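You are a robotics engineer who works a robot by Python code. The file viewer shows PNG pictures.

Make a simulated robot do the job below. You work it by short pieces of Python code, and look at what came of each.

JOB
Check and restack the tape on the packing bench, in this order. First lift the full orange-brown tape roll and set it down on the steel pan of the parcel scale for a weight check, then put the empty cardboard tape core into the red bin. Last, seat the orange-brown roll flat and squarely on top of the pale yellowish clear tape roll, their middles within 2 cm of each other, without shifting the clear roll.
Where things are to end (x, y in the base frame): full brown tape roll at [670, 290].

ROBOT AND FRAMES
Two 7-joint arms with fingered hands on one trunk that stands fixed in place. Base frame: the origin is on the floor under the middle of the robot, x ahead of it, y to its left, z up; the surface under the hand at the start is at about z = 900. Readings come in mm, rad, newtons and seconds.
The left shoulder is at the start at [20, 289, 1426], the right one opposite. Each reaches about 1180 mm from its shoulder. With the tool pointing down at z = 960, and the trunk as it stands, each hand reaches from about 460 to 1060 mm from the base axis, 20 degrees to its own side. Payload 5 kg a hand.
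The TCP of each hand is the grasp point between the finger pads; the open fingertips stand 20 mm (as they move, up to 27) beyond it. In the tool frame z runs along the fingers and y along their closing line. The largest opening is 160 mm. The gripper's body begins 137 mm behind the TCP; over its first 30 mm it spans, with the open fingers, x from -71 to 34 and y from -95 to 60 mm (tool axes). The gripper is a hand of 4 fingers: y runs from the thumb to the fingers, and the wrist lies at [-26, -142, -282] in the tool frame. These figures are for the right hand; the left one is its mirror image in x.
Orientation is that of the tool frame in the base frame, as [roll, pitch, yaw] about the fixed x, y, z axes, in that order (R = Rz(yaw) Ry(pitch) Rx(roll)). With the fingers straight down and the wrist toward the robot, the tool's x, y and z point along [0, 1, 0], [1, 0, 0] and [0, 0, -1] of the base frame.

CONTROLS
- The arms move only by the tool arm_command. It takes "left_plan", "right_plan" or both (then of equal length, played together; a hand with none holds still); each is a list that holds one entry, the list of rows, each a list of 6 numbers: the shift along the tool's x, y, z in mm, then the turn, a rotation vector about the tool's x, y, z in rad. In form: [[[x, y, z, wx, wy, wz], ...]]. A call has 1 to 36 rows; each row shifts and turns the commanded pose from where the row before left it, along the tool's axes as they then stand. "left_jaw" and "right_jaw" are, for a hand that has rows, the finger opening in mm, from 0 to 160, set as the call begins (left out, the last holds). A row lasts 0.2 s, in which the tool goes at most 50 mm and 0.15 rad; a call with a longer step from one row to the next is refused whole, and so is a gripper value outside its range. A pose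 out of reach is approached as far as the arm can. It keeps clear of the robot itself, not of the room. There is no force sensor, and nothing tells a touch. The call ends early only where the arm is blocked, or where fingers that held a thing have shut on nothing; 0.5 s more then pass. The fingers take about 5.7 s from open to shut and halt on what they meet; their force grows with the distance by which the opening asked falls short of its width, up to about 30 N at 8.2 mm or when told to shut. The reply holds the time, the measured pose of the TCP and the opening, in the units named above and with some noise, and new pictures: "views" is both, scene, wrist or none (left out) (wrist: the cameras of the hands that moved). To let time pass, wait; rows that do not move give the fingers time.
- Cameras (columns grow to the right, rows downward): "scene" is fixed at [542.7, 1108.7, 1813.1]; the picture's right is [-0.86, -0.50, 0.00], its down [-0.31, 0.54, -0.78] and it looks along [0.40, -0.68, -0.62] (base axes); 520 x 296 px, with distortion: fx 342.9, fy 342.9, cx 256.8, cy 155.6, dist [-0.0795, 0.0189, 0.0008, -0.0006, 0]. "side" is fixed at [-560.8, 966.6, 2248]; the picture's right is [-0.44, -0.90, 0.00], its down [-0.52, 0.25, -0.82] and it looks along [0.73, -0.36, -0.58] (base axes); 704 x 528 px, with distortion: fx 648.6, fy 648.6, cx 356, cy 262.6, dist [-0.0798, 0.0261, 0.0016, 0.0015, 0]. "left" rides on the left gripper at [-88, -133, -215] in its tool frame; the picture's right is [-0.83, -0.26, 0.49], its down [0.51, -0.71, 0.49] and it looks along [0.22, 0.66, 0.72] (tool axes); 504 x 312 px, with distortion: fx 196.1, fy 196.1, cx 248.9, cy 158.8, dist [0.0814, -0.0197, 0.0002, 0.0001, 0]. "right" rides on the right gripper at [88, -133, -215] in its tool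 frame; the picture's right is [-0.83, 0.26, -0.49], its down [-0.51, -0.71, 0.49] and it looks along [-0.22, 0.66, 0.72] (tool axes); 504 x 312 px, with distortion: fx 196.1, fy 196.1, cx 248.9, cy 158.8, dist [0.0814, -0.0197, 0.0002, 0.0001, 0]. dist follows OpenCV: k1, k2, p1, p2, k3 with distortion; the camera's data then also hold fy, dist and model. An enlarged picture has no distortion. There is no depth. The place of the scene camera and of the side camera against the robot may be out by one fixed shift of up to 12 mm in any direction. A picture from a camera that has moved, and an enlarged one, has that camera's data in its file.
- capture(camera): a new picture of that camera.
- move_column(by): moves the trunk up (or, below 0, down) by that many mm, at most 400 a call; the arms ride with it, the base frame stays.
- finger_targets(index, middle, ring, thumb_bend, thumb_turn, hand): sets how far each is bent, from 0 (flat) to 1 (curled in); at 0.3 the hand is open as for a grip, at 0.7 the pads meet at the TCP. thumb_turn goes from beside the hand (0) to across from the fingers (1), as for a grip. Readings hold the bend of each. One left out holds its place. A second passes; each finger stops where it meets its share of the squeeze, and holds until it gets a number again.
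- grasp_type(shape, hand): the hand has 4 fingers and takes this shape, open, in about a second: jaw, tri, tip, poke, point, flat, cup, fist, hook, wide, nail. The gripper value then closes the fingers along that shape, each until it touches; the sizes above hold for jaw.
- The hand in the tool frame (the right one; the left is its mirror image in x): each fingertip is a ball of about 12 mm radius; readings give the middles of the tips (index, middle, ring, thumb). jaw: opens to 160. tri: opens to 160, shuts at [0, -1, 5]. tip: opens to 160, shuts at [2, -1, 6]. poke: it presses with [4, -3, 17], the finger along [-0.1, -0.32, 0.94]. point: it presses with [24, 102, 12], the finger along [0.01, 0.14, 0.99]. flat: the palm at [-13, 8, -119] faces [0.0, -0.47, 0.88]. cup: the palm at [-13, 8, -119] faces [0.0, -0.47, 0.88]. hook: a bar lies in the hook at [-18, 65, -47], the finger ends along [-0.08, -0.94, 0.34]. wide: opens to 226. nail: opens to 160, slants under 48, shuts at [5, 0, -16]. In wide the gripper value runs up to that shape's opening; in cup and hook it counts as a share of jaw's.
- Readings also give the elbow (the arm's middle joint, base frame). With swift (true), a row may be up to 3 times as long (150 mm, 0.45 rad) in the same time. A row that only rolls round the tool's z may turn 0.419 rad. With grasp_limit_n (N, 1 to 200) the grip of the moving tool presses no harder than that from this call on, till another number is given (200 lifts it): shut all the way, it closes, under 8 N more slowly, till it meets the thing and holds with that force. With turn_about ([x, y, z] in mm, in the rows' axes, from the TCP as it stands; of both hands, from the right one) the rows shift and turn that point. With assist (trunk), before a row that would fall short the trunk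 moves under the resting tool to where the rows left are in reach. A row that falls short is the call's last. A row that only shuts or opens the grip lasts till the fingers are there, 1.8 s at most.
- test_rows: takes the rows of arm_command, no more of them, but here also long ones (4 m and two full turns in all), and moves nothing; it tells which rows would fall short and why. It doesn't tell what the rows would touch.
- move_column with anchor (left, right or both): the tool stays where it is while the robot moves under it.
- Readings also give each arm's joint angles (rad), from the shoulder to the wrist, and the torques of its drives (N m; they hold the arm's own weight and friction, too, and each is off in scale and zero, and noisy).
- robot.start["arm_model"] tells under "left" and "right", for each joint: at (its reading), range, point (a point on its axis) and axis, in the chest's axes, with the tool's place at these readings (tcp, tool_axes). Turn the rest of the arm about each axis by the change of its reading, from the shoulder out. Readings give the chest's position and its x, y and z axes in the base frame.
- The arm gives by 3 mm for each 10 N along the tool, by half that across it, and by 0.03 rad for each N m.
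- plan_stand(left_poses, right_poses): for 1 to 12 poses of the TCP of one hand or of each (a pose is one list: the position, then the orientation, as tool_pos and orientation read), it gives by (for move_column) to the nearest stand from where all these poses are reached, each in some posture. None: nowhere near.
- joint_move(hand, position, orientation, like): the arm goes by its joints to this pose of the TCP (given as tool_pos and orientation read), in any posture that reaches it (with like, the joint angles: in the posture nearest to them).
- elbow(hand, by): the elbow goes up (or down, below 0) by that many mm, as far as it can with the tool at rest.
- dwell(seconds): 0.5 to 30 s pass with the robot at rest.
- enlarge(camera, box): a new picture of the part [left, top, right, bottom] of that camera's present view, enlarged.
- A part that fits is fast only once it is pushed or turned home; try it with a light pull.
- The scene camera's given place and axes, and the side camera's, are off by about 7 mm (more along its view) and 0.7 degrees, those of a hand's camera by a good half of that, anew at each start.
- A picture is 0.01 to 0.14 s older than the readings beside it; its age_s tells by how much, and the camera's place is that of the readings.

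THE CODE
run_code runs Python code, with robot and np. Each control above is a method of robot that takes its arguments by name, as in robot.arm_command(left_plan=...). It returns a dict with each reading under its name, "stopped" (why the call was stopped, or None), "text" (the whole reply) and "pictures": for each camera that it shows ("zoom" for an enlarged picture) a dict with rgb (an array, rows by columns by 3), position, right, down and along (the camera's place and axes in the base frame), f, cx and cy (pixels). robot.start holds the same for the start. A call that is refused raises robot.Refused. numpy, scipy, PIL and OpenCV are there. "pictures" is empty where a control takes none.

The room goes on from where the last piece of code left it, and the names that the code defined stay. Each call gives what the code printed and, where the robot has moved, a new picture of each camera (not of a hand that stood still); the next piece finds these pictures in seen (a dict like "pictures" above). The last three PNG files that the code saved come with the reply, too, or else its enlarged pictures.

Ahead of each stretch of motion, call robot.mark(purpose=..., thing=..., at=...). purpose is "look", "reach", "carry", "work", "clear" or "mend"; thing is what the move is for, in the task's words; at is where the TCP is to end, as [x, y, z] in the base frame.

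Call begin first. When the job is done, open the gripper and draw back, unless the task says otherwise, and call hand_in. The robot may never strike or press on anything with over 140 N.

Request:
begin()

```text
The code runs in /workdir/runs/start0.
time: 0.0
left_tool_pos: [621.6, 551.9, 1237.2]
left_orientation: [-3.141, 0.002, 1.572]
left_finger_gap: 159.6
left_shape: jaw
left_bend: [0.3, 0.3, 0.3, 0.3, 0.97]
left_fingertips: [[-11.1, 90.7, 5.3], [19.5, 91.2, 6.0], [48.1, 93.4, 0.1], [-0.3, -92.4, 2.5]]
left_joint angles: [2.901, 0.59, -0.293, 1.948, -0.569, -0.206, -0.086]
left_joint torques: [23.33, -23.72, 17.22, -20.35, 0.71, 4.27, 0.61]
left_elbow: [139.8, 547.5, 1773.1]
right_tool_pos: [707.5, -65.0, 1275.6]
right_orientation: [-3.14, 0.004, 1.57]
right_finger_gap: 159.7
right_shape: jaw
right_bend: [0.3, 0.3, 0.3, 0.3, 0.97]
right_fingertips: [[11.1, 90.6, 5.1], [-19.4, 91.6, 5.9], [-47.5, 93.3, 0.1], [0.1, -92.9, 3.4]]
right_joint angles: [2.442, 0.269, 0.757, 1.815, 1.632, 0.794, -1.71]
right_joint torques: [46.68, 0.81, 17.05, -16.69, -2.04, -0.19, 1.05]
right_elbow: [319.3, -384.0, 1744.5]
trunk travel left (down, up): [-428.0, 262.0]
chest position: [10.1, 3.1, 1425.3]
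chest axes: [[1.0, 0.0, -0.0069], [0.0, 1.0, -0.0026], [0.0069, 0.0026, 1.0]]
at 0 s; pictures: scene, right, left, side
```

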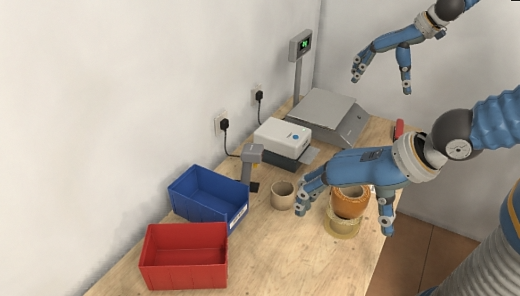

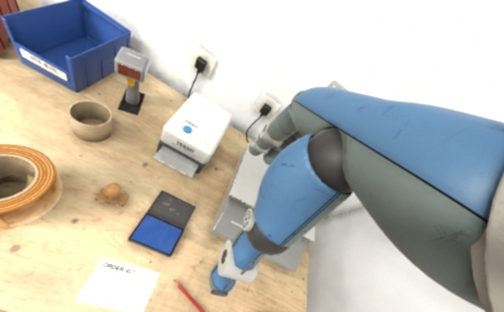

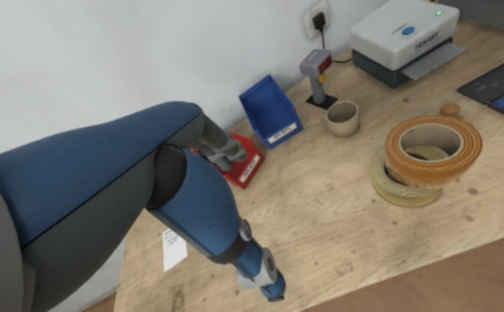

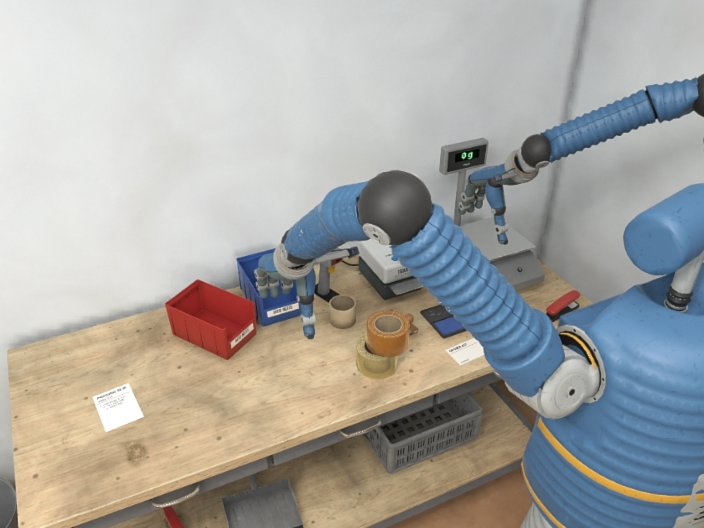

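```python
import numpy as np, cv2
from PIL import Image
print(robot.start.keys())
for k,v in robot.start['pictures'].items():
    print(k,{a:b for a,b in v.items() if a!='rgb'})
print(robot.start['arm_model'])
Z={}
def zoom(cam,box,name):
    r=robot.enlarge(camera=cam,box=box)
    p=r['pictures']['zoom']
    Z[name]=p
    Image.fromarray(p['rgb']).save(name+'.png')
    print(name,p['rgb'].shape,{a:b for a,b in p.items() if a!='rgb'})
    return p
zoom('side',[320,280,440,390],'s1')
zoom('scene',[260,160,390,250],'c1')
zoom('left',[310,85,500,225],'l1')
```

```text
dict_keys(['stopped', 'text', 'time', 'left_tool_pos', 'left_orientation', 'left_finger_gap', 'left_shape', 'left_bend', 'left_fingertips', 'left_joint angles', 'left_joint torques', 'left_elbow', 'right_tool_pos', 'right_orientation', 'right_finger_gap', 'right_shape', 'right_bend', 'right_fingertips', 'right_joint angles', 'right_joint torques', 'right_elbow', 'trunk travel left (down, up)', 'chest position', 'chest axes', 'pictures', 'arm_model'])
scene {'position': array([ 542.7, 1108.7, 1813.1]), 'right': array([-0.8637, -0.504 ,  0.    ]), 'down': array([-0.3124,  0.5353, -0.7847]), 'along': array([ 0.3955, -0.6778, -0.6198]), 'f': 342.9, 'cx': 256.8, 'cy': 155.6, 'fy': 342.9, 'dist': array([-0.0795,  0.0189,  0.0008, -0.0006,  0.    ]), 'model': 'radial', 'age_s': 0.084}
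right {'position': array([ 575.3,   22.5, 1491. ]), 'right': array([ 0.2605, -0.8338,  0.4867]), 'down': array([-0.7092, -0.5073, -0.4896]), 'along': array([ 0.6551, -0.2176, -0.7235]), 'f': 196.1, 'cx': 248.9, 'cy': 158.8, 'fy': 196.1, 'dist': array([ 0.0814, -0.0197,  0.0002,  0.0001,  0.    ]), 'model': 'radial', 'age_s': 0.032}
left {'position': array([ 488.5,  463.9, 1453.4]), 'right': array([-0.2595, -0.8359, -0.4838]), 'down': array([-0.7103,  0.5046, -0.4908]), 'along': array([ 0.6543,  0.2162, -0.7247]), 'f': 196.1, 'cx': 248.9, 'cy': 158.8, 'fy': 196.1, 'dist': array([ 0.0814, -0.0197,  0.0002,  0.0001,  0.    ]), 'model': 'radial', 'age_s': 0.041}
side {'position': array([-560.8,  966.6, 2248. ]), 'right': array([-0.4388, -0.8986,  0.    ]), 'down': array([-0.5187,  0.2533, -0.8166]), 'along': array([ 0.7338, -0.3583, -0.5772]), 'f': 648.6, 'cx': 356.0, 'cy': 262.6, 'fy': 648.6, 'dist': array([-0.0798,  0.0261,  0.0016,  0.0015,  0.    ]), 'model': 'radial', 'age_s': 0.08}
{'left': {'at': [2.90144, 0.59027, -0.29356, 1.94796, -0.56863, -0.20647, -0.085], 'range': [[-1.15192, 2.96706], [-0.40143, 2.56563], [-2.56563, 2.56563], [0.03491, 2.51327], [-2.86234, 2.86234], [-2.00713, 2.00713], [-3.00197, 3.00197]], 'point': [[10.2, 204.5, 1.5], [10.2, 285.4, 1.8], [35.9, 359.7, 110.4], [127.0, 541.7, 350.8], [245.1, 565.3, 286.3], [458.5, 570.9, 104.1], [492.2, 571.1, 60.6]], 'axis': [[0.0, -1.0, -0.0026], [-0.9729, -0.0006, 0.2312], [-0.1921, -0.5545, -0.8097], [-0.4047, 0.7964, -0.4494], [-0.7604, -0.0201, 0.6491], [0.0675, -0.9966, 0.0482], [-0.6119, -0.0032, 0.7909]], 'slides': [False, False, False, False, False, False, False], 'tcp': [604.5, 545.7, -176.1], 'tool_axes': [[-0.0004, 1.0, 0.0037], [0.9999, 0.0004, 0.0127], [0.0127, 0.0038, -0.9999]]}, 'right': {'at':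 [2.44224, 0.26843, 0.75817, 1.81427, 1.63118, 0.7943, -1.7099], 'range': [[-1.15192, 2.96706], [-0.40143, 2.56563], [-2.56563, 2.56563], [0.03491, 2.51327], [-2.86234, 2.86234], [-2.00713, 2.00713], [-3.00197, 3.00197]], 'point': [[10.2, -212.0, 0.5], [10.2, -292.8, 0.2], [92.8, -328.6, 99.7], [308.9, -389.2, 320.7], [402.2, -299.0, 278.1], [544.5, -100.1, 140.3], [578.1, -99.9, 96.8]], 'axis': [[0.0, -1.0, -0.0026], [0.7696, 0.0017, -0.6385], [0.6156, -0.2671, 0.7414], [-0.4063, 0.6986, 0.589], [0.5069, 0.7086, -0.4908], [-0.7834, 0.1411, -0.6053], [0.6118, 0.0035, -0.791]], 'slides': [False, False, False, False, False, False, False], 'tcp': [690.4, -72.5, -139.7], 'tool_axes': [[-0.0002, 1.0, 0.0042], [0.9999, 0.0002, 0.0125], [0.0125, 0.0042, -0.9999]]}}
s1 (525, 704, 3) {'position': array([-560.8,  966.6, 2248. ]), 'right': array([-0.4388, -0.8986,  0.    ]), 'down': array([-0.5187,  0.2533, -0.8166]), 'along': array([ 0.7338, -0.3583, -0.5772]), 'f': 3085.6, 'cx': 237.5, 'cy': -83.1, 'age_s': 0.08}
c1 (295, 520, 3) {'position': array([ 542.7, 1108.7, 1813.1]), 'right': array([-0.8637, -0.504 ,  0.    ]), 'down': array([-0.3124,  0.5353, -0.7847]), 'along': array([ 0.3955, -0.6778, -0.6198]), 'f': 1104.9, 'cx': 36.1, 'cy': -14.2, 'age_s': 0.084}
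l1 (313, 504, 3) {'position': array([ 488.5,  463.9, 1453.4]), 'right': array([-0.2595, -0.8359, -0.4838]), 'down': array([-0.7103,  0.5046, -0.4908]), 'along': array([ 0.6543,  0.2162, -0.7247]), 'f': 445.1, 'cx': -57.7, 'cy': 164.7, 'age_s': 0.041}
at 0 s; pictures: s1.png, c1.png, l1.png
```

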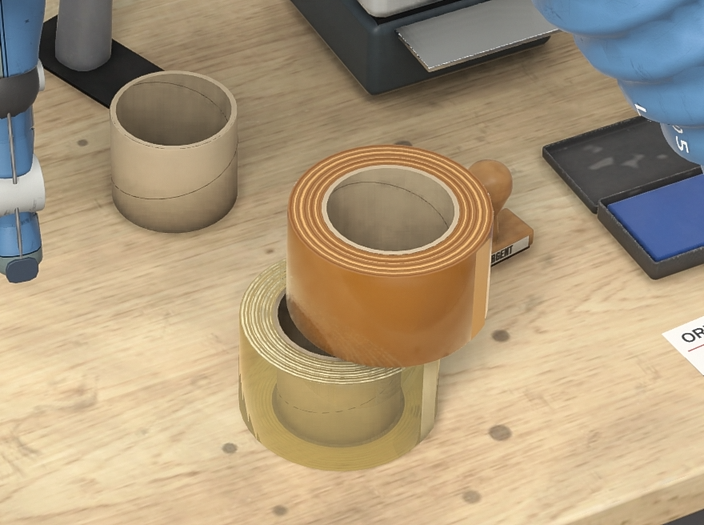

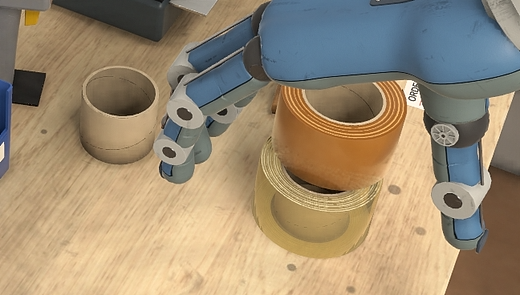

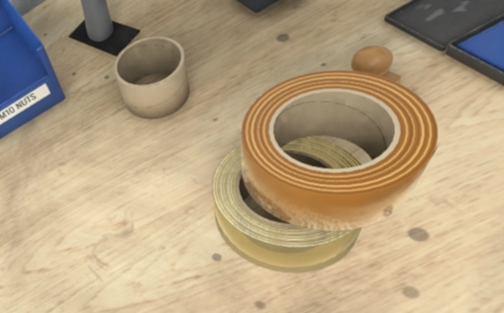

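```python
zoom('scene',[255,70,395,170],'c2')
zoom('side',[420,190,580,310],'s2')
zoom('right',[0,80,180,260],'r1')
```

```text
c2 (295, 520, 3) {'position': array([ 542.7, 1108.7, 1813.1]), 'right': array([-0.8637, -0.504 ,  0.    ]), 'down': array([-0.3124,  0.5353, -0.7847]), 'along': array([ 0.3955, -0.6778, -0.6198]), 'f': 994.9, 'cx': 58.2, 'cy': 253.1, 'age_s': 0.084}
s2 (525, 704, 3) {'position': array([-560.8,  966.6, 2248. ]), 'right': array([-0.4388, -0.8986,  0.    ]), 'down': array([-0.5187,  0.2533, -0.8166]), 'along': array([ 0.7338, -0.3583, -0.5772]), 'f': 2811.0, 'cx': -276.6, 'cy': 318.1, 'age_s': 0.08}
r1 (313, 504, 3) {'position': array([ 575.3,   22.5, 1491. ]), 'right': array([ 0.2605, -0.8338,  0.4867]), 'down': array([-0.7092, -0.5073, -0.4896]), 'along': array([ 0.6551, -0.2176, -0.7235]), 'f': 349.0, 'cx': 440.1, 'cy': 137.2, 'age_s': 0.032}
at 0 s; pictures: c2.png, s2.png, r1.png
```

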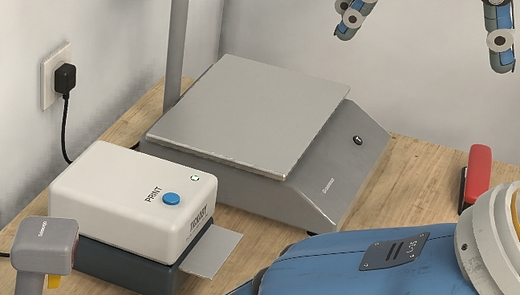

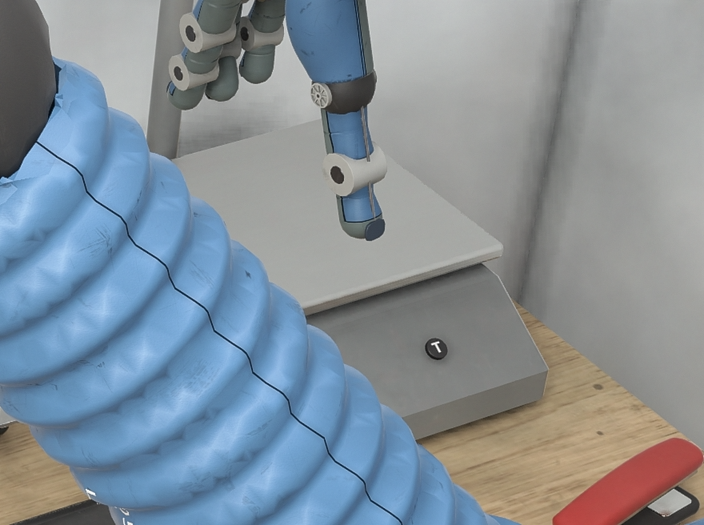

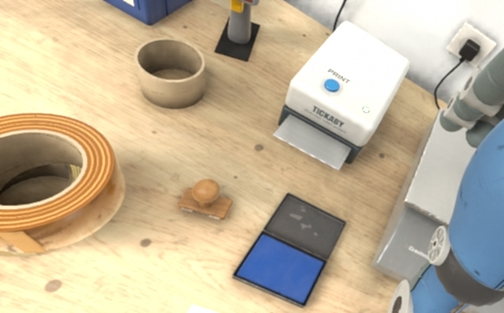

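```python
zoom('scene',[120,150,300,296],'c3')
zoom('side',[150,240,330,375],'s3')
zoom('right',[170,100,370,312],'r2')
```

```text
c3 (295, 520, 3) {'position': array([ 542.7, 1108.7, 1813.1]), 'right': array([-0.8637, -0.504 ,  0.    ]), 'down': array([-0.3124,  0.5353, -0.7847]), 'along': array([ 0.3955, -0.6778, -0.6198]), 'f': 677.4, 'cx': 354.9, 'cy': 11.2, 'age_s': 0.084}
s3 (525, 704, 3) {'position': array([-560.8,  966.6, 2248. ]), 'right': array([-0.4388, -0.8986,  0.    ]), 'down': array([-0.5187,  0.2533, -0.8166]), 'along': array([ 0.7338, -0.3583, -0.5772]), 'f': 2496.7, 'cx': 802.9, 'cy': 88.1, 'age_s': 0.08}
r2 (313, 504, 3) {'position': array([ 575.3,   22.5, 1491. ]), 'right': array([ 0.2605, -0.8338,  0.4867]), 'down': array([-0.7092, -0.5073, -0.4896]), 'along': array([ 0.6551, -0.2176, -0.7235]), 'f': 298.3, 'cx': 221.6, 'cy': 88.7, 'age_s': 0.032}
at 0 s; pictures: c3.png, s3.png, r2.png
```

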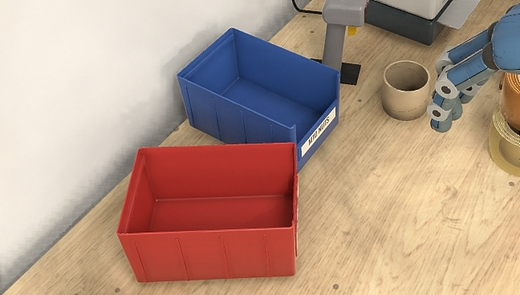

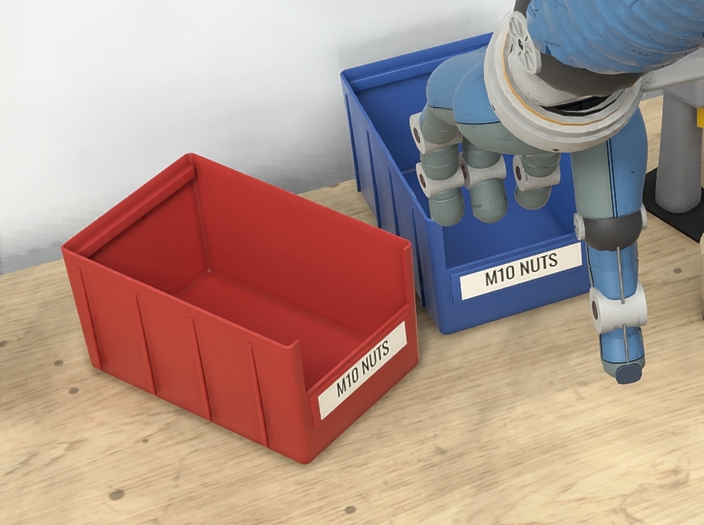

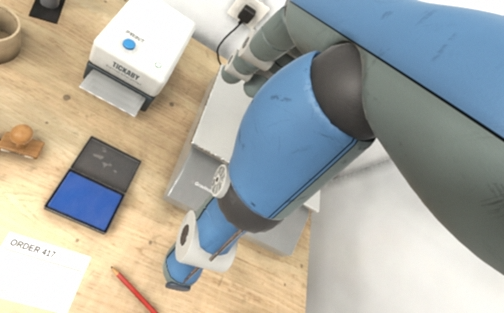

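```python
from scipy.optimize import least_squares
from scipy.spatial.transform import Rotation as Rot
def ray(p,u,v):
    if 'dist' in p and p.get('dist') is not None:
        K=np.array([[p['f'],0,p['cx']],[0,p.get('fy',p['f']),p['cy']],[0,0,1]])
        x,y=cv2.undistortPoints(np.array([[[u,v]]],float),K,np.array(p['dist']))[0,0]
    else:
        x,y=(u-p['cx'])/p['f'],(v-p['cy'])/p['f']
    d=x*np.array(p['right'])+y*np.array(p['down'])+np.array(p['along'])
    return np.array(p['position'],float),d/np.linalg.norm(d)
def onz(p,u,v,z):
    o,d=ray(p,u,v); return o+d*(z-o[2])/d[2]
def proj(p,P):
    P=np.atleast_2d(P)-np.array(p['position'])
    x=P@np.array(p['right']);y=P@np.array(p['down']);z=P@np.array(p['along'])
    x=x/z;y=y/z
    if p.get('dist') is not None:
        k1,k2,p1,p2,k3=p['dist'];r2=x*x+y*y
        s=1+k1*r2+k2*r2*r2+k3*r2**3
        x,y=x*s+2*p1*x*y+p2*(r2+2*x*x),y*s+p1*(r2+2*y*y)+2*p2*x*y
    return np.stack([p['cx']+p['f']*x,p['cy']+p['f']*y],1)
def tri(*obs):
    A=np.zeros((3,3));b=np.zeros(3);rs=[]
    for p,u,v in obs:
        o,d=ray(p,u,v);M=np.eye(3)-np.outer(d,d);A+=M;b+=M@o;rs.append((o,M))
    P=np.linalg.solve(A,b)
    return P.round(1),[round(float(np.linalg.norm(M@(P-o))),1) for o,M in rs]
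np.set_printoptions(suppress=True,precision=3,linewidth=150)
print('brown top',tri((Z['s1'],390.5,209),(Z['l1'],336,128),(Z['c1'],345,98)))
print('core top',tri((Z['s1'],173.5,109),(Z['l1'],149.5,61),(Z['c1'],120,92),(Z['r1'],170,60)))
print('knot',tri((Z['s1'],500,432),(Z['l1'],418,234),(Z['c1'],394,189),(Z['r1'],53,285)))
print('knot2',tri((Z['s1'],229.5,448),(Z['l1'],216.5,257.5),(Z['c1'],291,267)))
print('pan corner right-near',tri((Z['c2'],350,87),(Z['s2'],502,245)))
print('T',tri((Z['c2'],358,140),(Z['s2'],436,348)))
print('red bin corners')
print(tri((Z['c3'],118,234),(Z['s3'],62,247)))
print(tri((Z['c3'],139,148),(Z['s3'],190,153)))
print(tri((Z['c3'],295,143),(Z['s3'],410,240)))
print(tri((Z['c3'],295,228),(Z['s3'],296,345)))
print(tri((Z['c3'],294,275),(Z['s3'],305,464)))
print(tri((Z['c3'],138,281),(Z['s3'],94,366)))
```

```text
brown top (array([ 677. ,  252.8, 1027.4]), [6.4, 6.2, 3.3])
core top (array([898.4, 301.8, 966.6]), [6.4, 7.6, 8.7, 5.7])
knot (array([603.9, 217.4, 894.6]), [6.5, 7.2, 8.9, 4.9])
knot2 (array([670. , 366.7, 881.6]), [4.8, 5.4, 6.7])
pan corner right-near (array([ 869.4, -436.1,  982.9]), [4.7, 4.7])
T (array([ 818.3, -337.5,  945.3]), [5.7, 5.7])
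red bin corners
(array([1088.6,  813. , 1002.8]), [4.8, 4.8])
(array([1171. ,  688.5, 1001.8]), [6.1, 6.1])
(array([ 966. ,  565. , 1011.5]), [4.7, 4.7])
(array([ 885.8,  683.4, 1006.8]), [2.2, 2.2])
(array([894.2, 686.9, 881.2]), [5.0, 5.0])
(array([1092.8,  807.6,  871.7]), [5.1, 5.1])
at 0 s; pictures: none, as the robot has not moved
```

```python
S0=robot.start
def Rof(r,h): return Rot.from_euler('xyz',r[h+'_orientation']).as_matrix()
def tipsW(r,h): return np.array(r[h+'_tool_pos'])+np.array(r[h+'_fingertips'])@Rof(r,h).T
for h in ['left','right']:
    print(h,tipsW(S0,h))
    for c in ['scene','side',h]:
        print(c,proj(S0['pictures'][c],tipsW(S0,h)))
def draw(p,pts,name,rad=None,scale=2):
    im=cv2.resize(p['rgb'],None,fx=scale,fy=scale,interpolation=cv2.INTER_CUBIC).copy()
    uv=proj(p,pts)
    for P,(u,v) in zip(np.atleast_2d(pts),uv):
        c=(int(round(((u+.5)*scale-.5)*16)),int(round(((v+.5)*scale-.5)*16)))
        if abs(c[0])>1e6 or abs(c[1])>1e6: continue
        cv2.circle(im,c,16,(255,0,0),-1,cv2.LINE_AA,4)
        if rad:
            z=(P-p['position'])@p['along']
            cv2.circle(im,c,int(rad*p['f']/z*scale*16),(255,0,0),1,cv2.LINE_AA,4)
    Image.fromarray(im).save(name+'.png')
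def zoomq(cam,box,name):
    r=robot.enlarge(camera=cam,box=box)
    p=r['pictures']['zoom']; Z[name]=p; return p
allt=np.vstack([tipsW(S0,'left'),tipsW(S0,'right')])
draw(zoomq('side',[230,260,345,346],'s4'),allt,'a',12,1.5)
draw(zoomq('side',[430,170,545,256],'s5'),allt,'b',12,1.5)
draw(zoomq('scene',[335,50,425,101],'c4'),allt,'c',12)
```

```text
left [[ 712.31   540.898 1231.868]
 [ 712.773  571.498 1231.107]
 [ 714.942  600.112 1236.948]
 [ 529.199  551.484 1234.755]]
scene [[315.556 197.331]
 [310.218 205.648]
 [304.525 211.551]
 [391.826 229.434]]
side [[287.829 286.455]
 [276.656 289.763]
 [265.66  290.485]
 [311.537 328.902]]
left [[239.648 151.896]
 [224.828 161.228]
 [208.953 167.112]
 [270.65  279.938]]
right [[ 798.101  -53.993 1270.311]
 [ 799.075  -84.497 1269.632]
 [ 800.762 -112.575 1275.541]
 [ 614.595  -64.839 1272.348]]
scene [[357.842  79.228]
 [359.985  76.22 ]
 [361.995  71.88 ]
 [410.338  90.002]]
side [[463.734 207.246]
 [472.03  205.055]
 [479.649 201.064]
 [504.028 235.939]]
right [[257.671 152.01 ]
 [272.558 161.157]
 [288.195 167.142]
 [225.692 281.549]]
at 0 s; pictures: a.png, b.png, c.png
```

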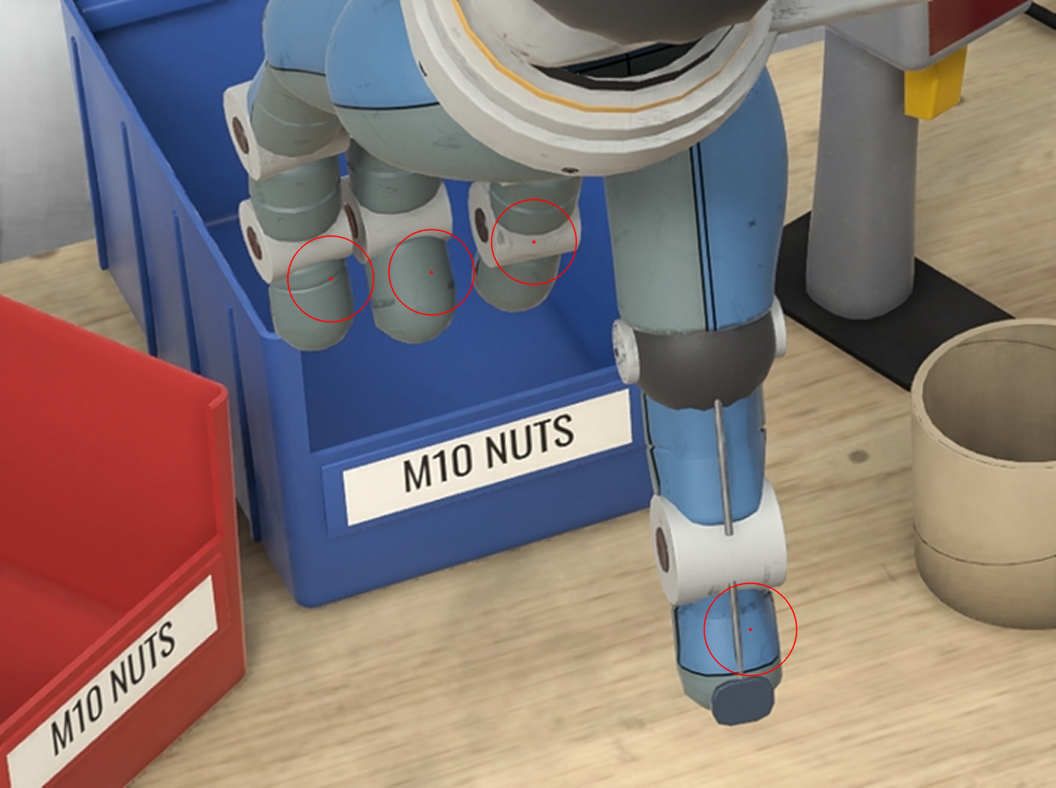

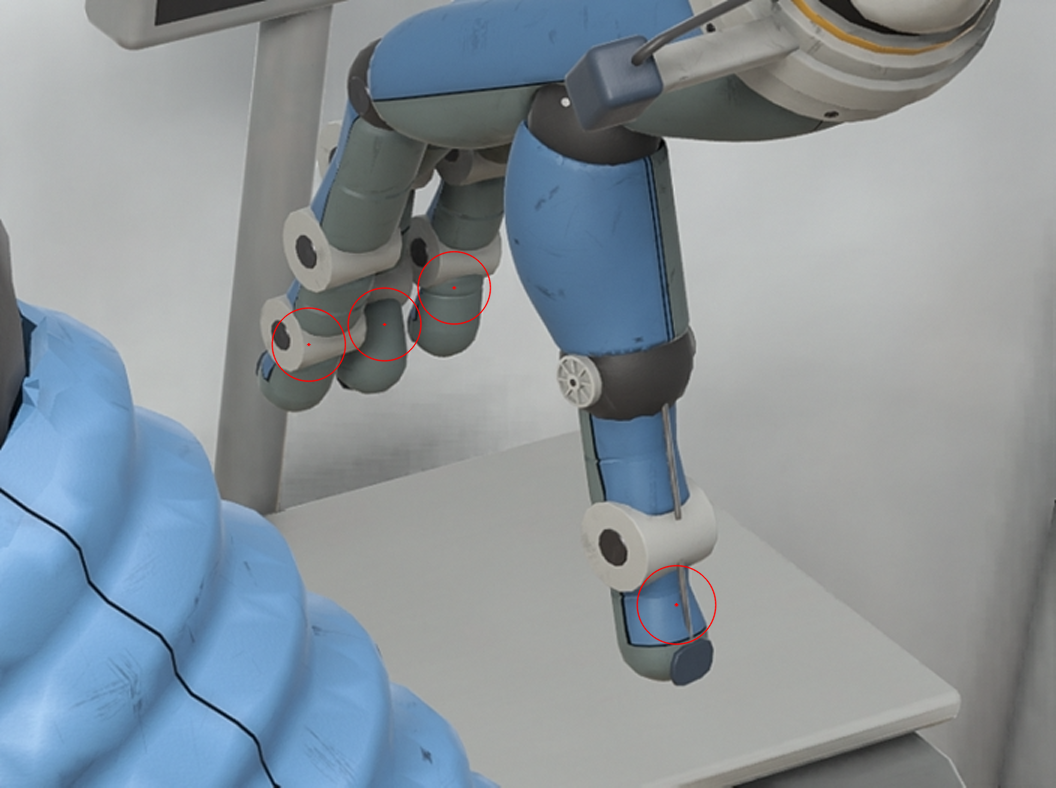

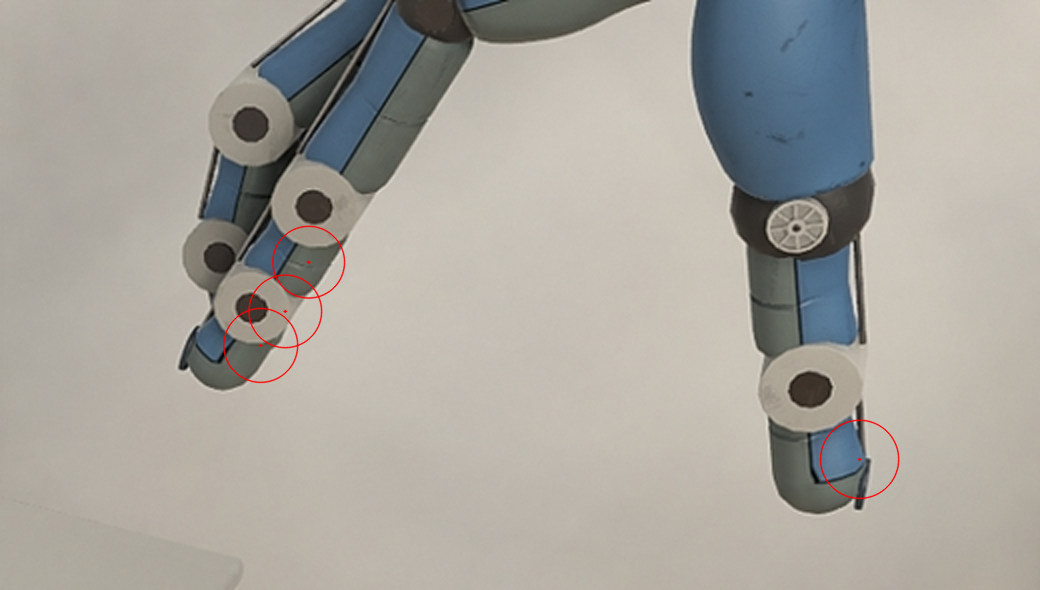

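```python
draw(zoomq('scene',[285,175,405,243],'c5'),allt,'a',12)
draw(zoomq('left',[170,120,330,312],'l2'),tipsW(S0,'left'),'b',12)
draw(zoomq('right',[170,120,330,312],'r3'),tipsW(S0,'right'),'c',12)
```

```text
at 0 s; pictures: a.png, b.png, c.png
```

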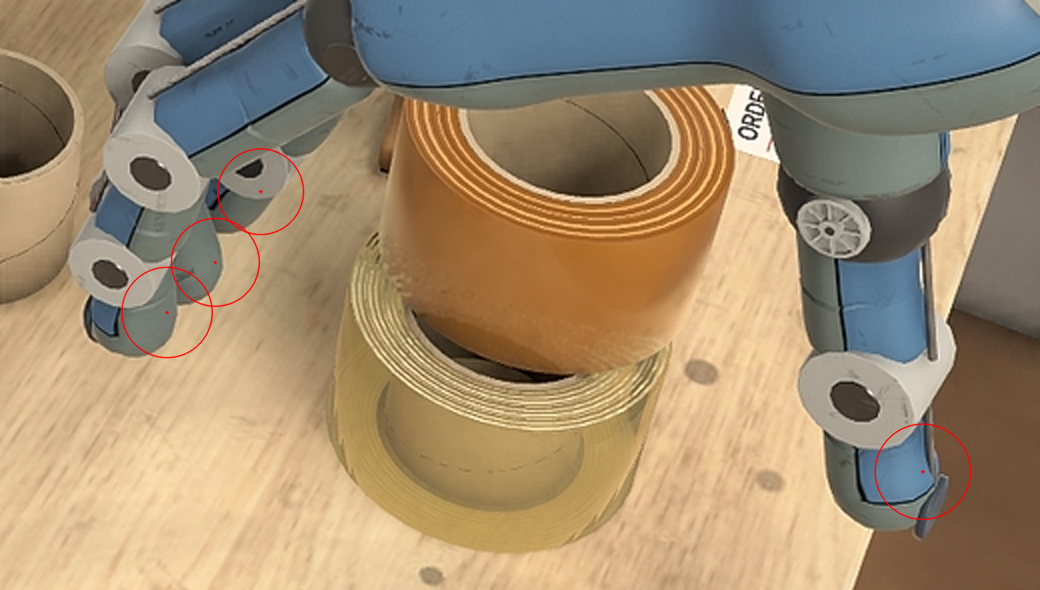

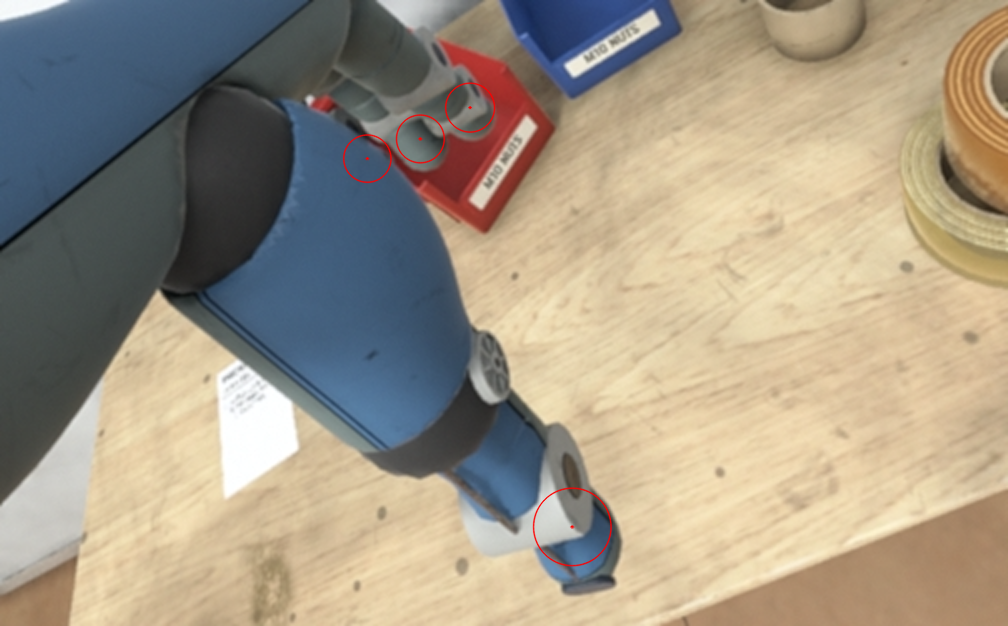

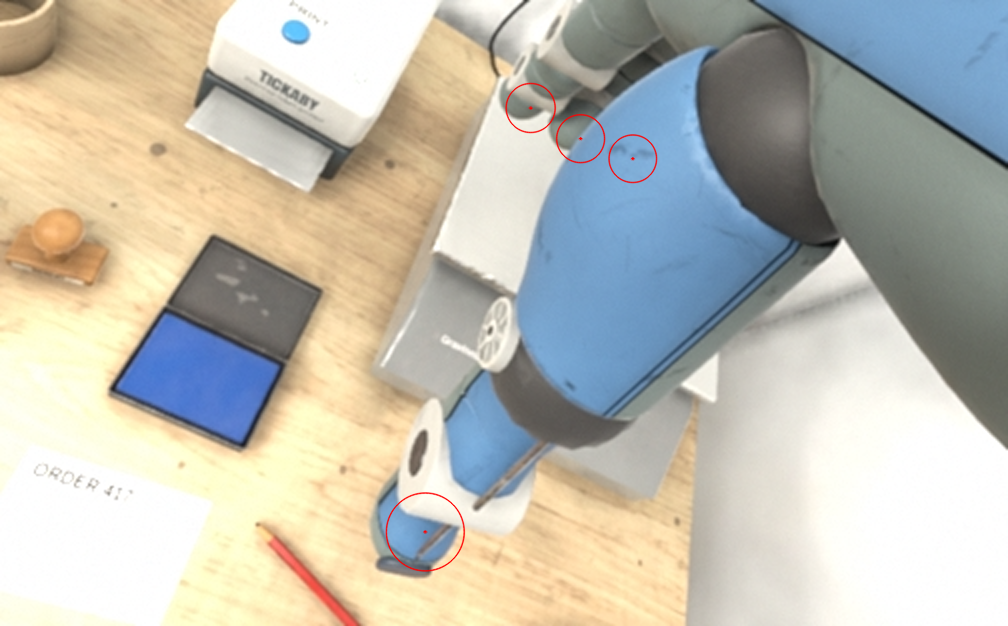

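```python
def big(p,name,scale=2):
    Image.fromarray(cv2.resize(p['rgb'],None,fx=scale,fy=scale,interpolation=cv2.INTER_CUBIC)).save(name+'.png')
big(Z['s1'],'a',2)
big(zoomq('left',[360,100,500,215],'l3'),'b',2)
big(zoomq('scene',[305,175,400,245],'c6'),'c',2)
```

```text
at 0 s; pictures: a.png, b.png, c.png
```

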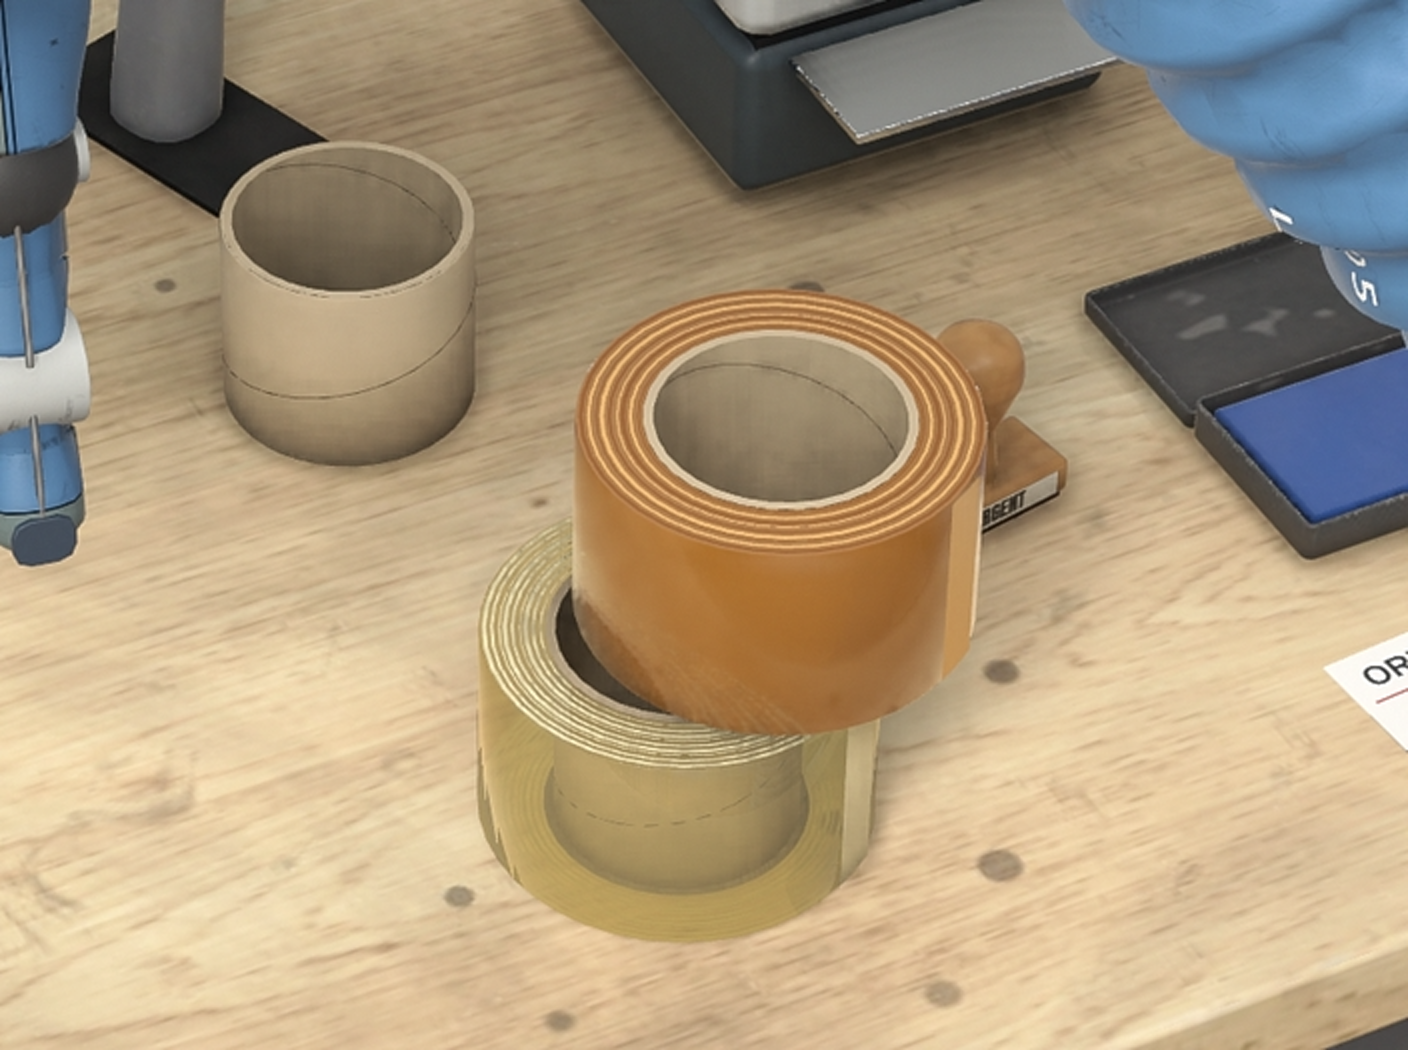

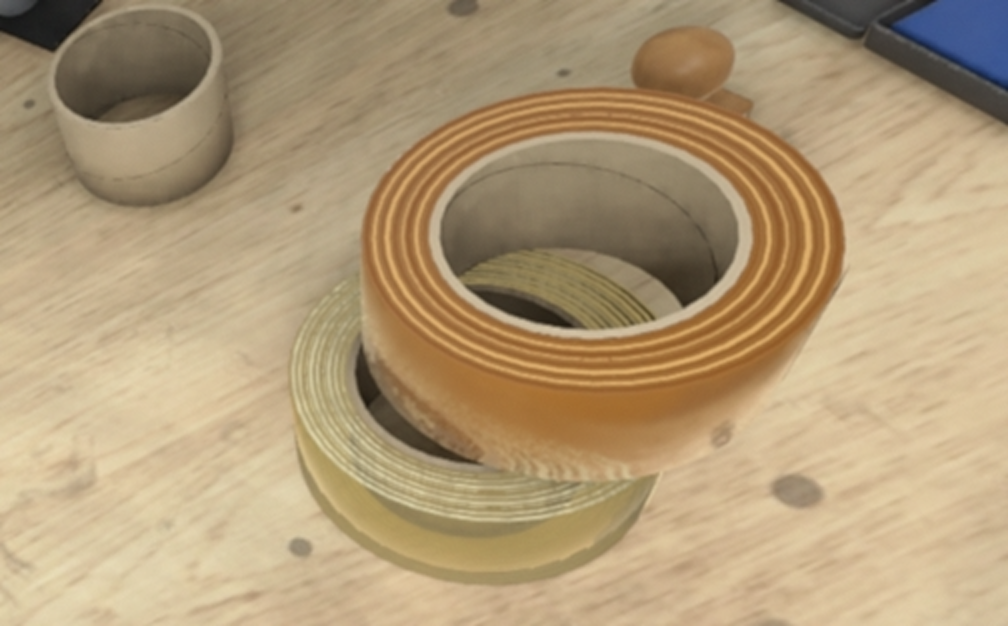

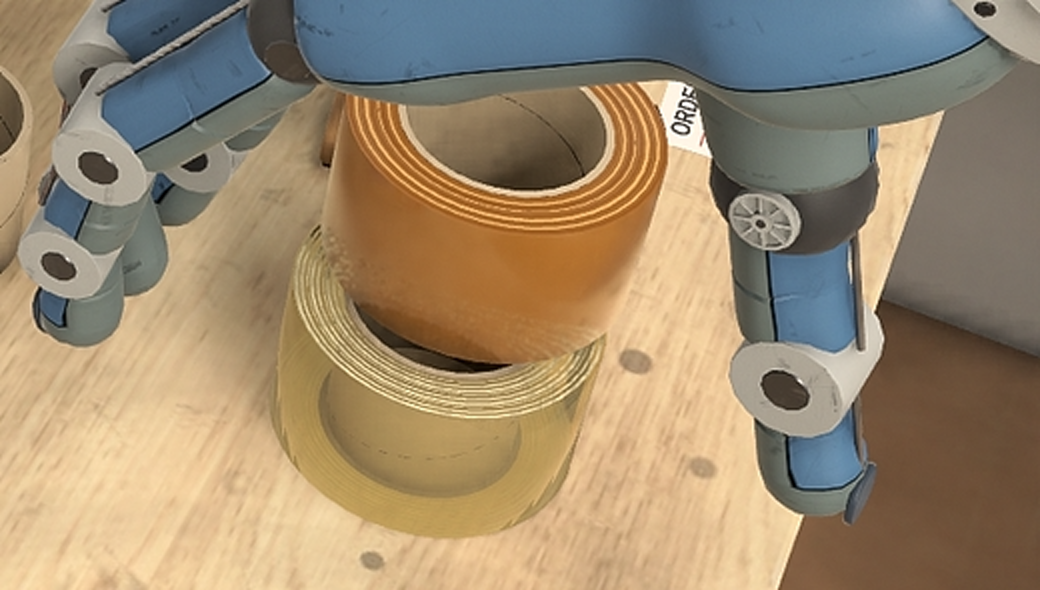

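```python
camof={'s':'side','c':'scene','l':'left','r':'right'}
def o(n,u,v,s=1): return (n,(u+.5)/s-.5,(v+.5)/s-.5)
TL,TR=tipsW(S0,'left'),tipsW(S0,'right')
known=[(TL[2],o('s4',311,311,1.5)),(TL[1],o('s4',413,304,1.5)),(TL[0],o('s4',516,271,1.5)),(TL[3],o('s4',727,665,1.5)),
(TR[0],o('s5',294,376,1.5)),(TR[1],o('s5',371,359,1.5)),(TR[2],o('s5',444,322,1.5)),(TR[3],o('s5',660,640,1.5)),
(TR[0],o('c4',223,354,2)),(TR[3],o('c4',816,470,2)),
(TL[2],o('c5',133,313,2)),(TL[1],o('c5',181,262,2)),(TL[0],o('c5',228,193,2)),(TL[3],o('c5',880,478,2)),
(TL[0],o('l2',468,117,2)),(TL[1],o('l2',419,147,2)),(TL[3],o('l2',578,543,2)),
(TR[0],o('r3',524,98,2)),(TR[1],o('r3',573,131,2)),(TR[3],o('r3',415,526,2))]
feat={
'kA':[o('s1',999,865,2),o('l3',797,490,2),o('c6',634,361,2),o('r1',53,285)],
'kB':[o('s1',458,896,2),o('l3',300,547,2),o('c6',371,560,2)],
'kC':[o('s1',942,993,2),o('c6',702,467,2),o('l1',410,292)],
'kD':[o('s1',1001,671,2),o('l3',721,434,2),o('r1',145,242)],
'kE':[o('s1',165,285,2),o('l3',29,104,2),o('c1',43,131)],
'kF':[o('s1',540,502,2),o('l3',296,208,2)],
'kG':[o('s1',560,1021,2),o('l2',970,338,2)],
'kH':[o('l3',462,7,2),o('r3',157,149,2)],
'stamp':[o('s1',980,363,2),o('l3',683,62,2),o('r3',58,231,2)],
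'T':[o('c2',358,140),o('s2',436,348)],
'print':[o('c2',171,198),o('r3',295,31,2)],
'rb1':[o('c3',118,234),o('s3',62,247)],'rb2':[o('c3',139,148),o('s3',190,153)],'rb3':[o('c3',295,143),o('s3',410,240)],
'bl1':[o('s4',343,472,1.5),o('l2',565,64,2)],'bl2':[o('s4',628,390,1.5),o('l2',652,9,2)],'bl3':[o('s4',631,442,1.5),o('l2',661,25,2)],'bl4':[o('s4',347,526,1.5),o('l2',574,79,2)],
'rl1':[o('s3',318,398),o('l2',470,200,2)],'rl2':[o('s3',404,321),o('l2',527,116,2)],'rl3':[o('s3',407,343),o('l2',537,127,2)],'rl4':[o('s3',321,421),o('l2',481,210,2)],
'panNL':[o('c2',284,176),o('r3',434,250,2)],'panNR':[o('c2',350,87),o('s2',502,245),o('r3',717,401,2)],
'coretop':[o('s1',347,218,2),o('l3',136,66,2),o('c1',120,92),o('r1',170,60)],
}
cams=['side','scene','left','right']
CAL={c:np.zeros(6) for c in cams}
def fix(p,c,cal=None):
    x=(cal or CAL)[c]
    M=np.stack([p['right'],p['down'],p['along']],1)
    q=dict(p); q['position']=np.array(p['position'])+M@x[:3]
    M2=M@Rot.from_rotvec(x[3:]).as_matrix()
    q['right'],q['down'],q['along']=M2.T
    return q
names=list(feat)
P0=np.array([tri(*[(Z[n],u,v) for n,u,v in feat[k]])[0] for k in names])
def err(cal,P,ob):
    n,u,v=ob;p=fix(Z[n],camof[n[0]],cal)
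    z=(P-p['position'])@p['along']
    return (proj(p,P)[0]-[u,v])*z/p['f']
def res(x):
    cal={c:x[6*i:6*i+6] for i,c in enumerate(cams)}
    zt=x[24];P=x[25:].reshape(-1,3);r=[]
    for c in cams:
        s=[7,7,9] if c in('side','scene') else [3,3,3]
        r+=list(cal[c][:3]/s)+list(cal[c][3:]/(0.009 if c in('side','scene') else 0.007))
    for Pk,ob in known: r+=list(err(cal,Pk,ob)/1.2)
    for k,Pk in zip(names,P):
        for ob in feat[k]: r+=list(err(cal,Pk,ob)/(0.7 if k[0]=='k' else 1.5))
        if k[0]=='k': r.append((Pk[2]-zt)/0.3)
    return np.array(r)
sol=least_squares(res,np.r_[np.zeros(24),895,P0.ravel()],loss='soft_l1',x_scale='jac')
CAL={c:sol.x[6*i:6*i+6] for i,c in enumerate(cams)}
print(CAL,'table',sol.x[24],'rms',np.sqrt(np.mean(sol.fun**2)))
for k,P in zip(names,sol.x[25:].reshape(-1,3)): print(k,P.round(1),[np.linalg.norm(err(CAL,P,ob)).round(1) for ob in feat[k]])
print([np.linalg.norm(err(CAL,P,ob)).round(1) for P,ob in known])
cov=np.linalg.inv(sol.jac.T@sol.jac);print(np.sqrt(np.diag(cov))[24:31])
```

```text
{'side': array([-0.146, -1.159,  5.093,  0.005,  0.003, -0.003]), 'scene': array([ 2.738,  3.043,  2.382,  0.003,  0.008, -0.004]), 'left': array([ 0.277, -3.428, -0.437,  0.004, -0.002,  0.007]), 'right': array([ 2.118,  1.612,  2.595, -0.007,  0.005,  0.003])} table 901.6169041101173 rms 5.963466158281822
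kA [601.9 213.2 901.7] [np.float64(0.1), np.float64(0.5), np.float64(0.2), np.float64(0.7)]
kB [662.3 368.3 901.6] [np.float64(0.3), np.float64(0.2), np.float64(0.1)]
kC [562.2 255.8 901.7] [np.float64(0.2), np.float64(0.4), np.float64(0.1)]
kD [677.4 170.5 901.6] [np.float64(1.4), np.float64(57.7), np.float64(0.5)]
kE [971.4 330.3 901.6] [np.float64(0.4), np.float64(0.3), np.float64(0.5)]
kF [814.2 264.8 901.6] [np.float64(0.3), np.float64(0.2)]
kG [602.3 364.3 901.6] [np.float64(0.3), np.float64(0.3)]
kH [871.  134.8 901.7] [np.float64(0.6), np.float64(0.4)]
stamp [749.2 139.7 964.1] [np.float64(0.6), np.float64(0.5), np.float64(0.2)]
T [ 803.9 -327.4  967.4] [np.float64(0.0), np.float64(0.0)]
print [ 951.8   80.7 1045.4] [np.float64(0.3), np.float64(0.3)]
rb1 [1064.9  809.6 1025.9] [np.float64(0.1), np.float64(0.1)]
rb2 [1147.2  687.  1023.4] [np.float64(0.3), np.float64(0.3)]
rb3 [ 950.1  564.3 1029.4] [np.float64(0.7), np.float64(0.7)]
bl1 [976.2 519.3 957.4] [np.float64(0.0), np.float64(0.0)]
bl2 [974.6 415.4 959. ] [np.float64(0.6), np.float64(0.6)]
bl3 [971.1 415.8 937.3] [np.float64(0.7), np.float64(0.8)]
bl4 [971.2 520.8 936.9] [np.float64(0.8), np.float64(0.8)]
rl1 [884.3 666.1 958.6] [np.float64(0.2), np.float64(0.2)]
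rl2 [940.  578.3 960. ] [np.float64(0.6), np.float64(0.6)]
rl3 [939.3 578.1 937.7] [np.float64(0.5), np.float64(0.5)]
rl4 [883.2 666.6 936.3] [np.float64(0.0), np.float64(0.0)]
panNL [ 856.1 -111.5 1003.4] [np.float64(0.4), np.float64(0.4)]
panNR [ 855.3 -426.5 1004.7] [np.float64(2.0), np.float64(0.5), np.float64(1.5)]
coretop [894.7 295.6 972.4] [np.float64(1.2), np.float64(2.0), np.float64(0.8), np.float64(0.7)]
[np.float64(0.3), np.float64(0.4), np.float64(0.8), np.float64(1.0), np.float64(0.7), np.float64(0.4), np.float64(1.0), np.float64(1.0), np.float64(0.1), np.float64(0.8), np.float64(0.5), np.float64(0.4), np.float64(0.6), np.float64(1.7), np.float64(1.0), np.float64(1.0), np.float64(1.4), np.float64(0.7), np.float64(0.5), np.float64(0.2)]
[1.463 1.161 1.103 1.483 1.195 0.927 1.475]
at 0 s; pictures: none, as the robot has not moved
```

```python
feat['kD']=[feat['kD'][0],feat['kD'][2]]
sol=least_squares(lambda x:np.r_[res(x),(x[24]-900)/1.5],sol.x,loss='soft_l1',x_scale='jac')
CAL={c:sol.x[6*i:6*i+6] for i,c in enumerate(cams)}
ZT=sol.x[24];print(ZT)
def F(n): return fix(Z[n],camof[n[0]])
def fitcirc(obs,x0,z=None):
    def r(x):
        zz=x[2] if z is None else z
        return [np.linalg.norm(onz(F(n),u,v,zz)[:2]-x[:2])-x[3] for n,u,v in obs]+[0 if z is None else x[2]-z]
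    s=least_squares(r,x0);return s.x.round(1),np.abs(s.fun).max().round(1)
def pts(n,l,s=2): return [o(n,u,v,s) for u,v in l]
bt=pts('s1',[(575,420),(780,289),(987,420),(780,556),(636,516),(925,515)])+pts('l3',[(362,240),(600,87),(844,245),(610,392)])+pts('c6',[(667,150),(540,234),(338,110),(400,195)])
print('brown top',fitcirc(bt,[670,250,1040,60]))
bi=pts('s1',[(653,417),(780,335),(908,420),(780,502)])+pts('l3',[(440,232),(580,138),(739,235),(595,328)])+pts('c6',[(607,130),(528,191),(408,108)])
print('brown in',fitcirc(bi,[670,250,1040,38]))
ct=pts('s1',[(479,630),(690,768),(540,730),(540,535),(790,748)])+pts('l3',[(290,375),(490,522),(350,477),(330,293),(610,497)])+pts('c6',[(295,275),(490,418),(350,368),(590,375)])
print('clear top',fitcirc(ct,[670,290,970,60]))
cb=pts('s1',[(680,941),(540,902),(820,903)])+pts('l3',[(490,584),(350,535),(600,552)])+pts('c6',[(455,537),(320,490),(540,508)])
print('clear bot',fitcirc(cb,[670,290,900,60],ZT))
ko=pts('s1',[(220,220),(347,141),(474,217),(347,298)])+pts('l3',[(49,85),(155,6),(223,50),(115,129)])+pts('c1',[(81,92),(118,65),(159,95),(122,120)],1)+pts('r1',[(135,55),(165,38),(205,64),(175,82)],1)
print('core top',fitcirc(ko,[895,295,972,40]))
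kb=pts('s1',[(350,465),(260,441),(440,440)])+pts('l3',[(135,205),(200,185)])+pts('c1',[(118,164),(90,153)],1)
print('core bot',fitcirc(kb,[895,295,900,40],ZT))
for uv in [(284,176),(350,87),(226,54),(146,133)]: print('pan',onz(F('c2'),*uv,1003))
for uv in [(62,247),(190,153),(410,240),(296,345)]: print('bin',onz(F('s3'),*uv,1025))
print('bin floor',tri((F('s3'),209,270),(F('c3'),157,201)))
def circ(c,r,z,n=60): return np.array([[c[0]+r*np.cos(t),c[1]+r*np.sin(t),z] for t in np.linspace(0,2*np.pi,n,endpoint=False)])
big(zoomq('scene',[270,15,350,115],'c7'),'a',2)
big(zoomq('side',[420,120,540,210],'s6'),'b',1.5)
big(zoomq('right',[0,130,110,240],'r4'),'c',2)
```

```text
900.9361060076111
brown top (array([ 671.7,  257.6, 1043.5,   61.5]), np.float64(1.7))
brown in (array([ 669.6,  258.4, 1045.9,   38.2]), np.float64(0.6))
clear top (array([669.1, 290.8, 974.2,  60.3]), np.float64(2.1))
clear bot (array([670. , 289.4, 900.9,  60.5]), np.float64(0.8))
core top (array([896.5, 295.1, 971.1,  42. ]), np.float64(1.7))
core bot (array([895. , 296.1, 900.9,  40.2]), np.float64(1.1))
pan [ 856.88  -111.931 1003.   ]
pan [ 854.558 -425.318 1003.   ]
pan [1079.966 -430.387 1003.   ]
pan [1083.62 -116.87 1003.  ]
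bin [1066.376  809.842 1025.   ]
bin [1144.625  688.037 1025.   ]
bin [ 956.523  562.529 1025.   ]
bin [ 873.874  679.244 1025.   ]
bin floor (array([1135.2,  690.7,  908.6]), [0.5, 0.5])
at 0 s; pictures: a.png, b.png, c.png
```

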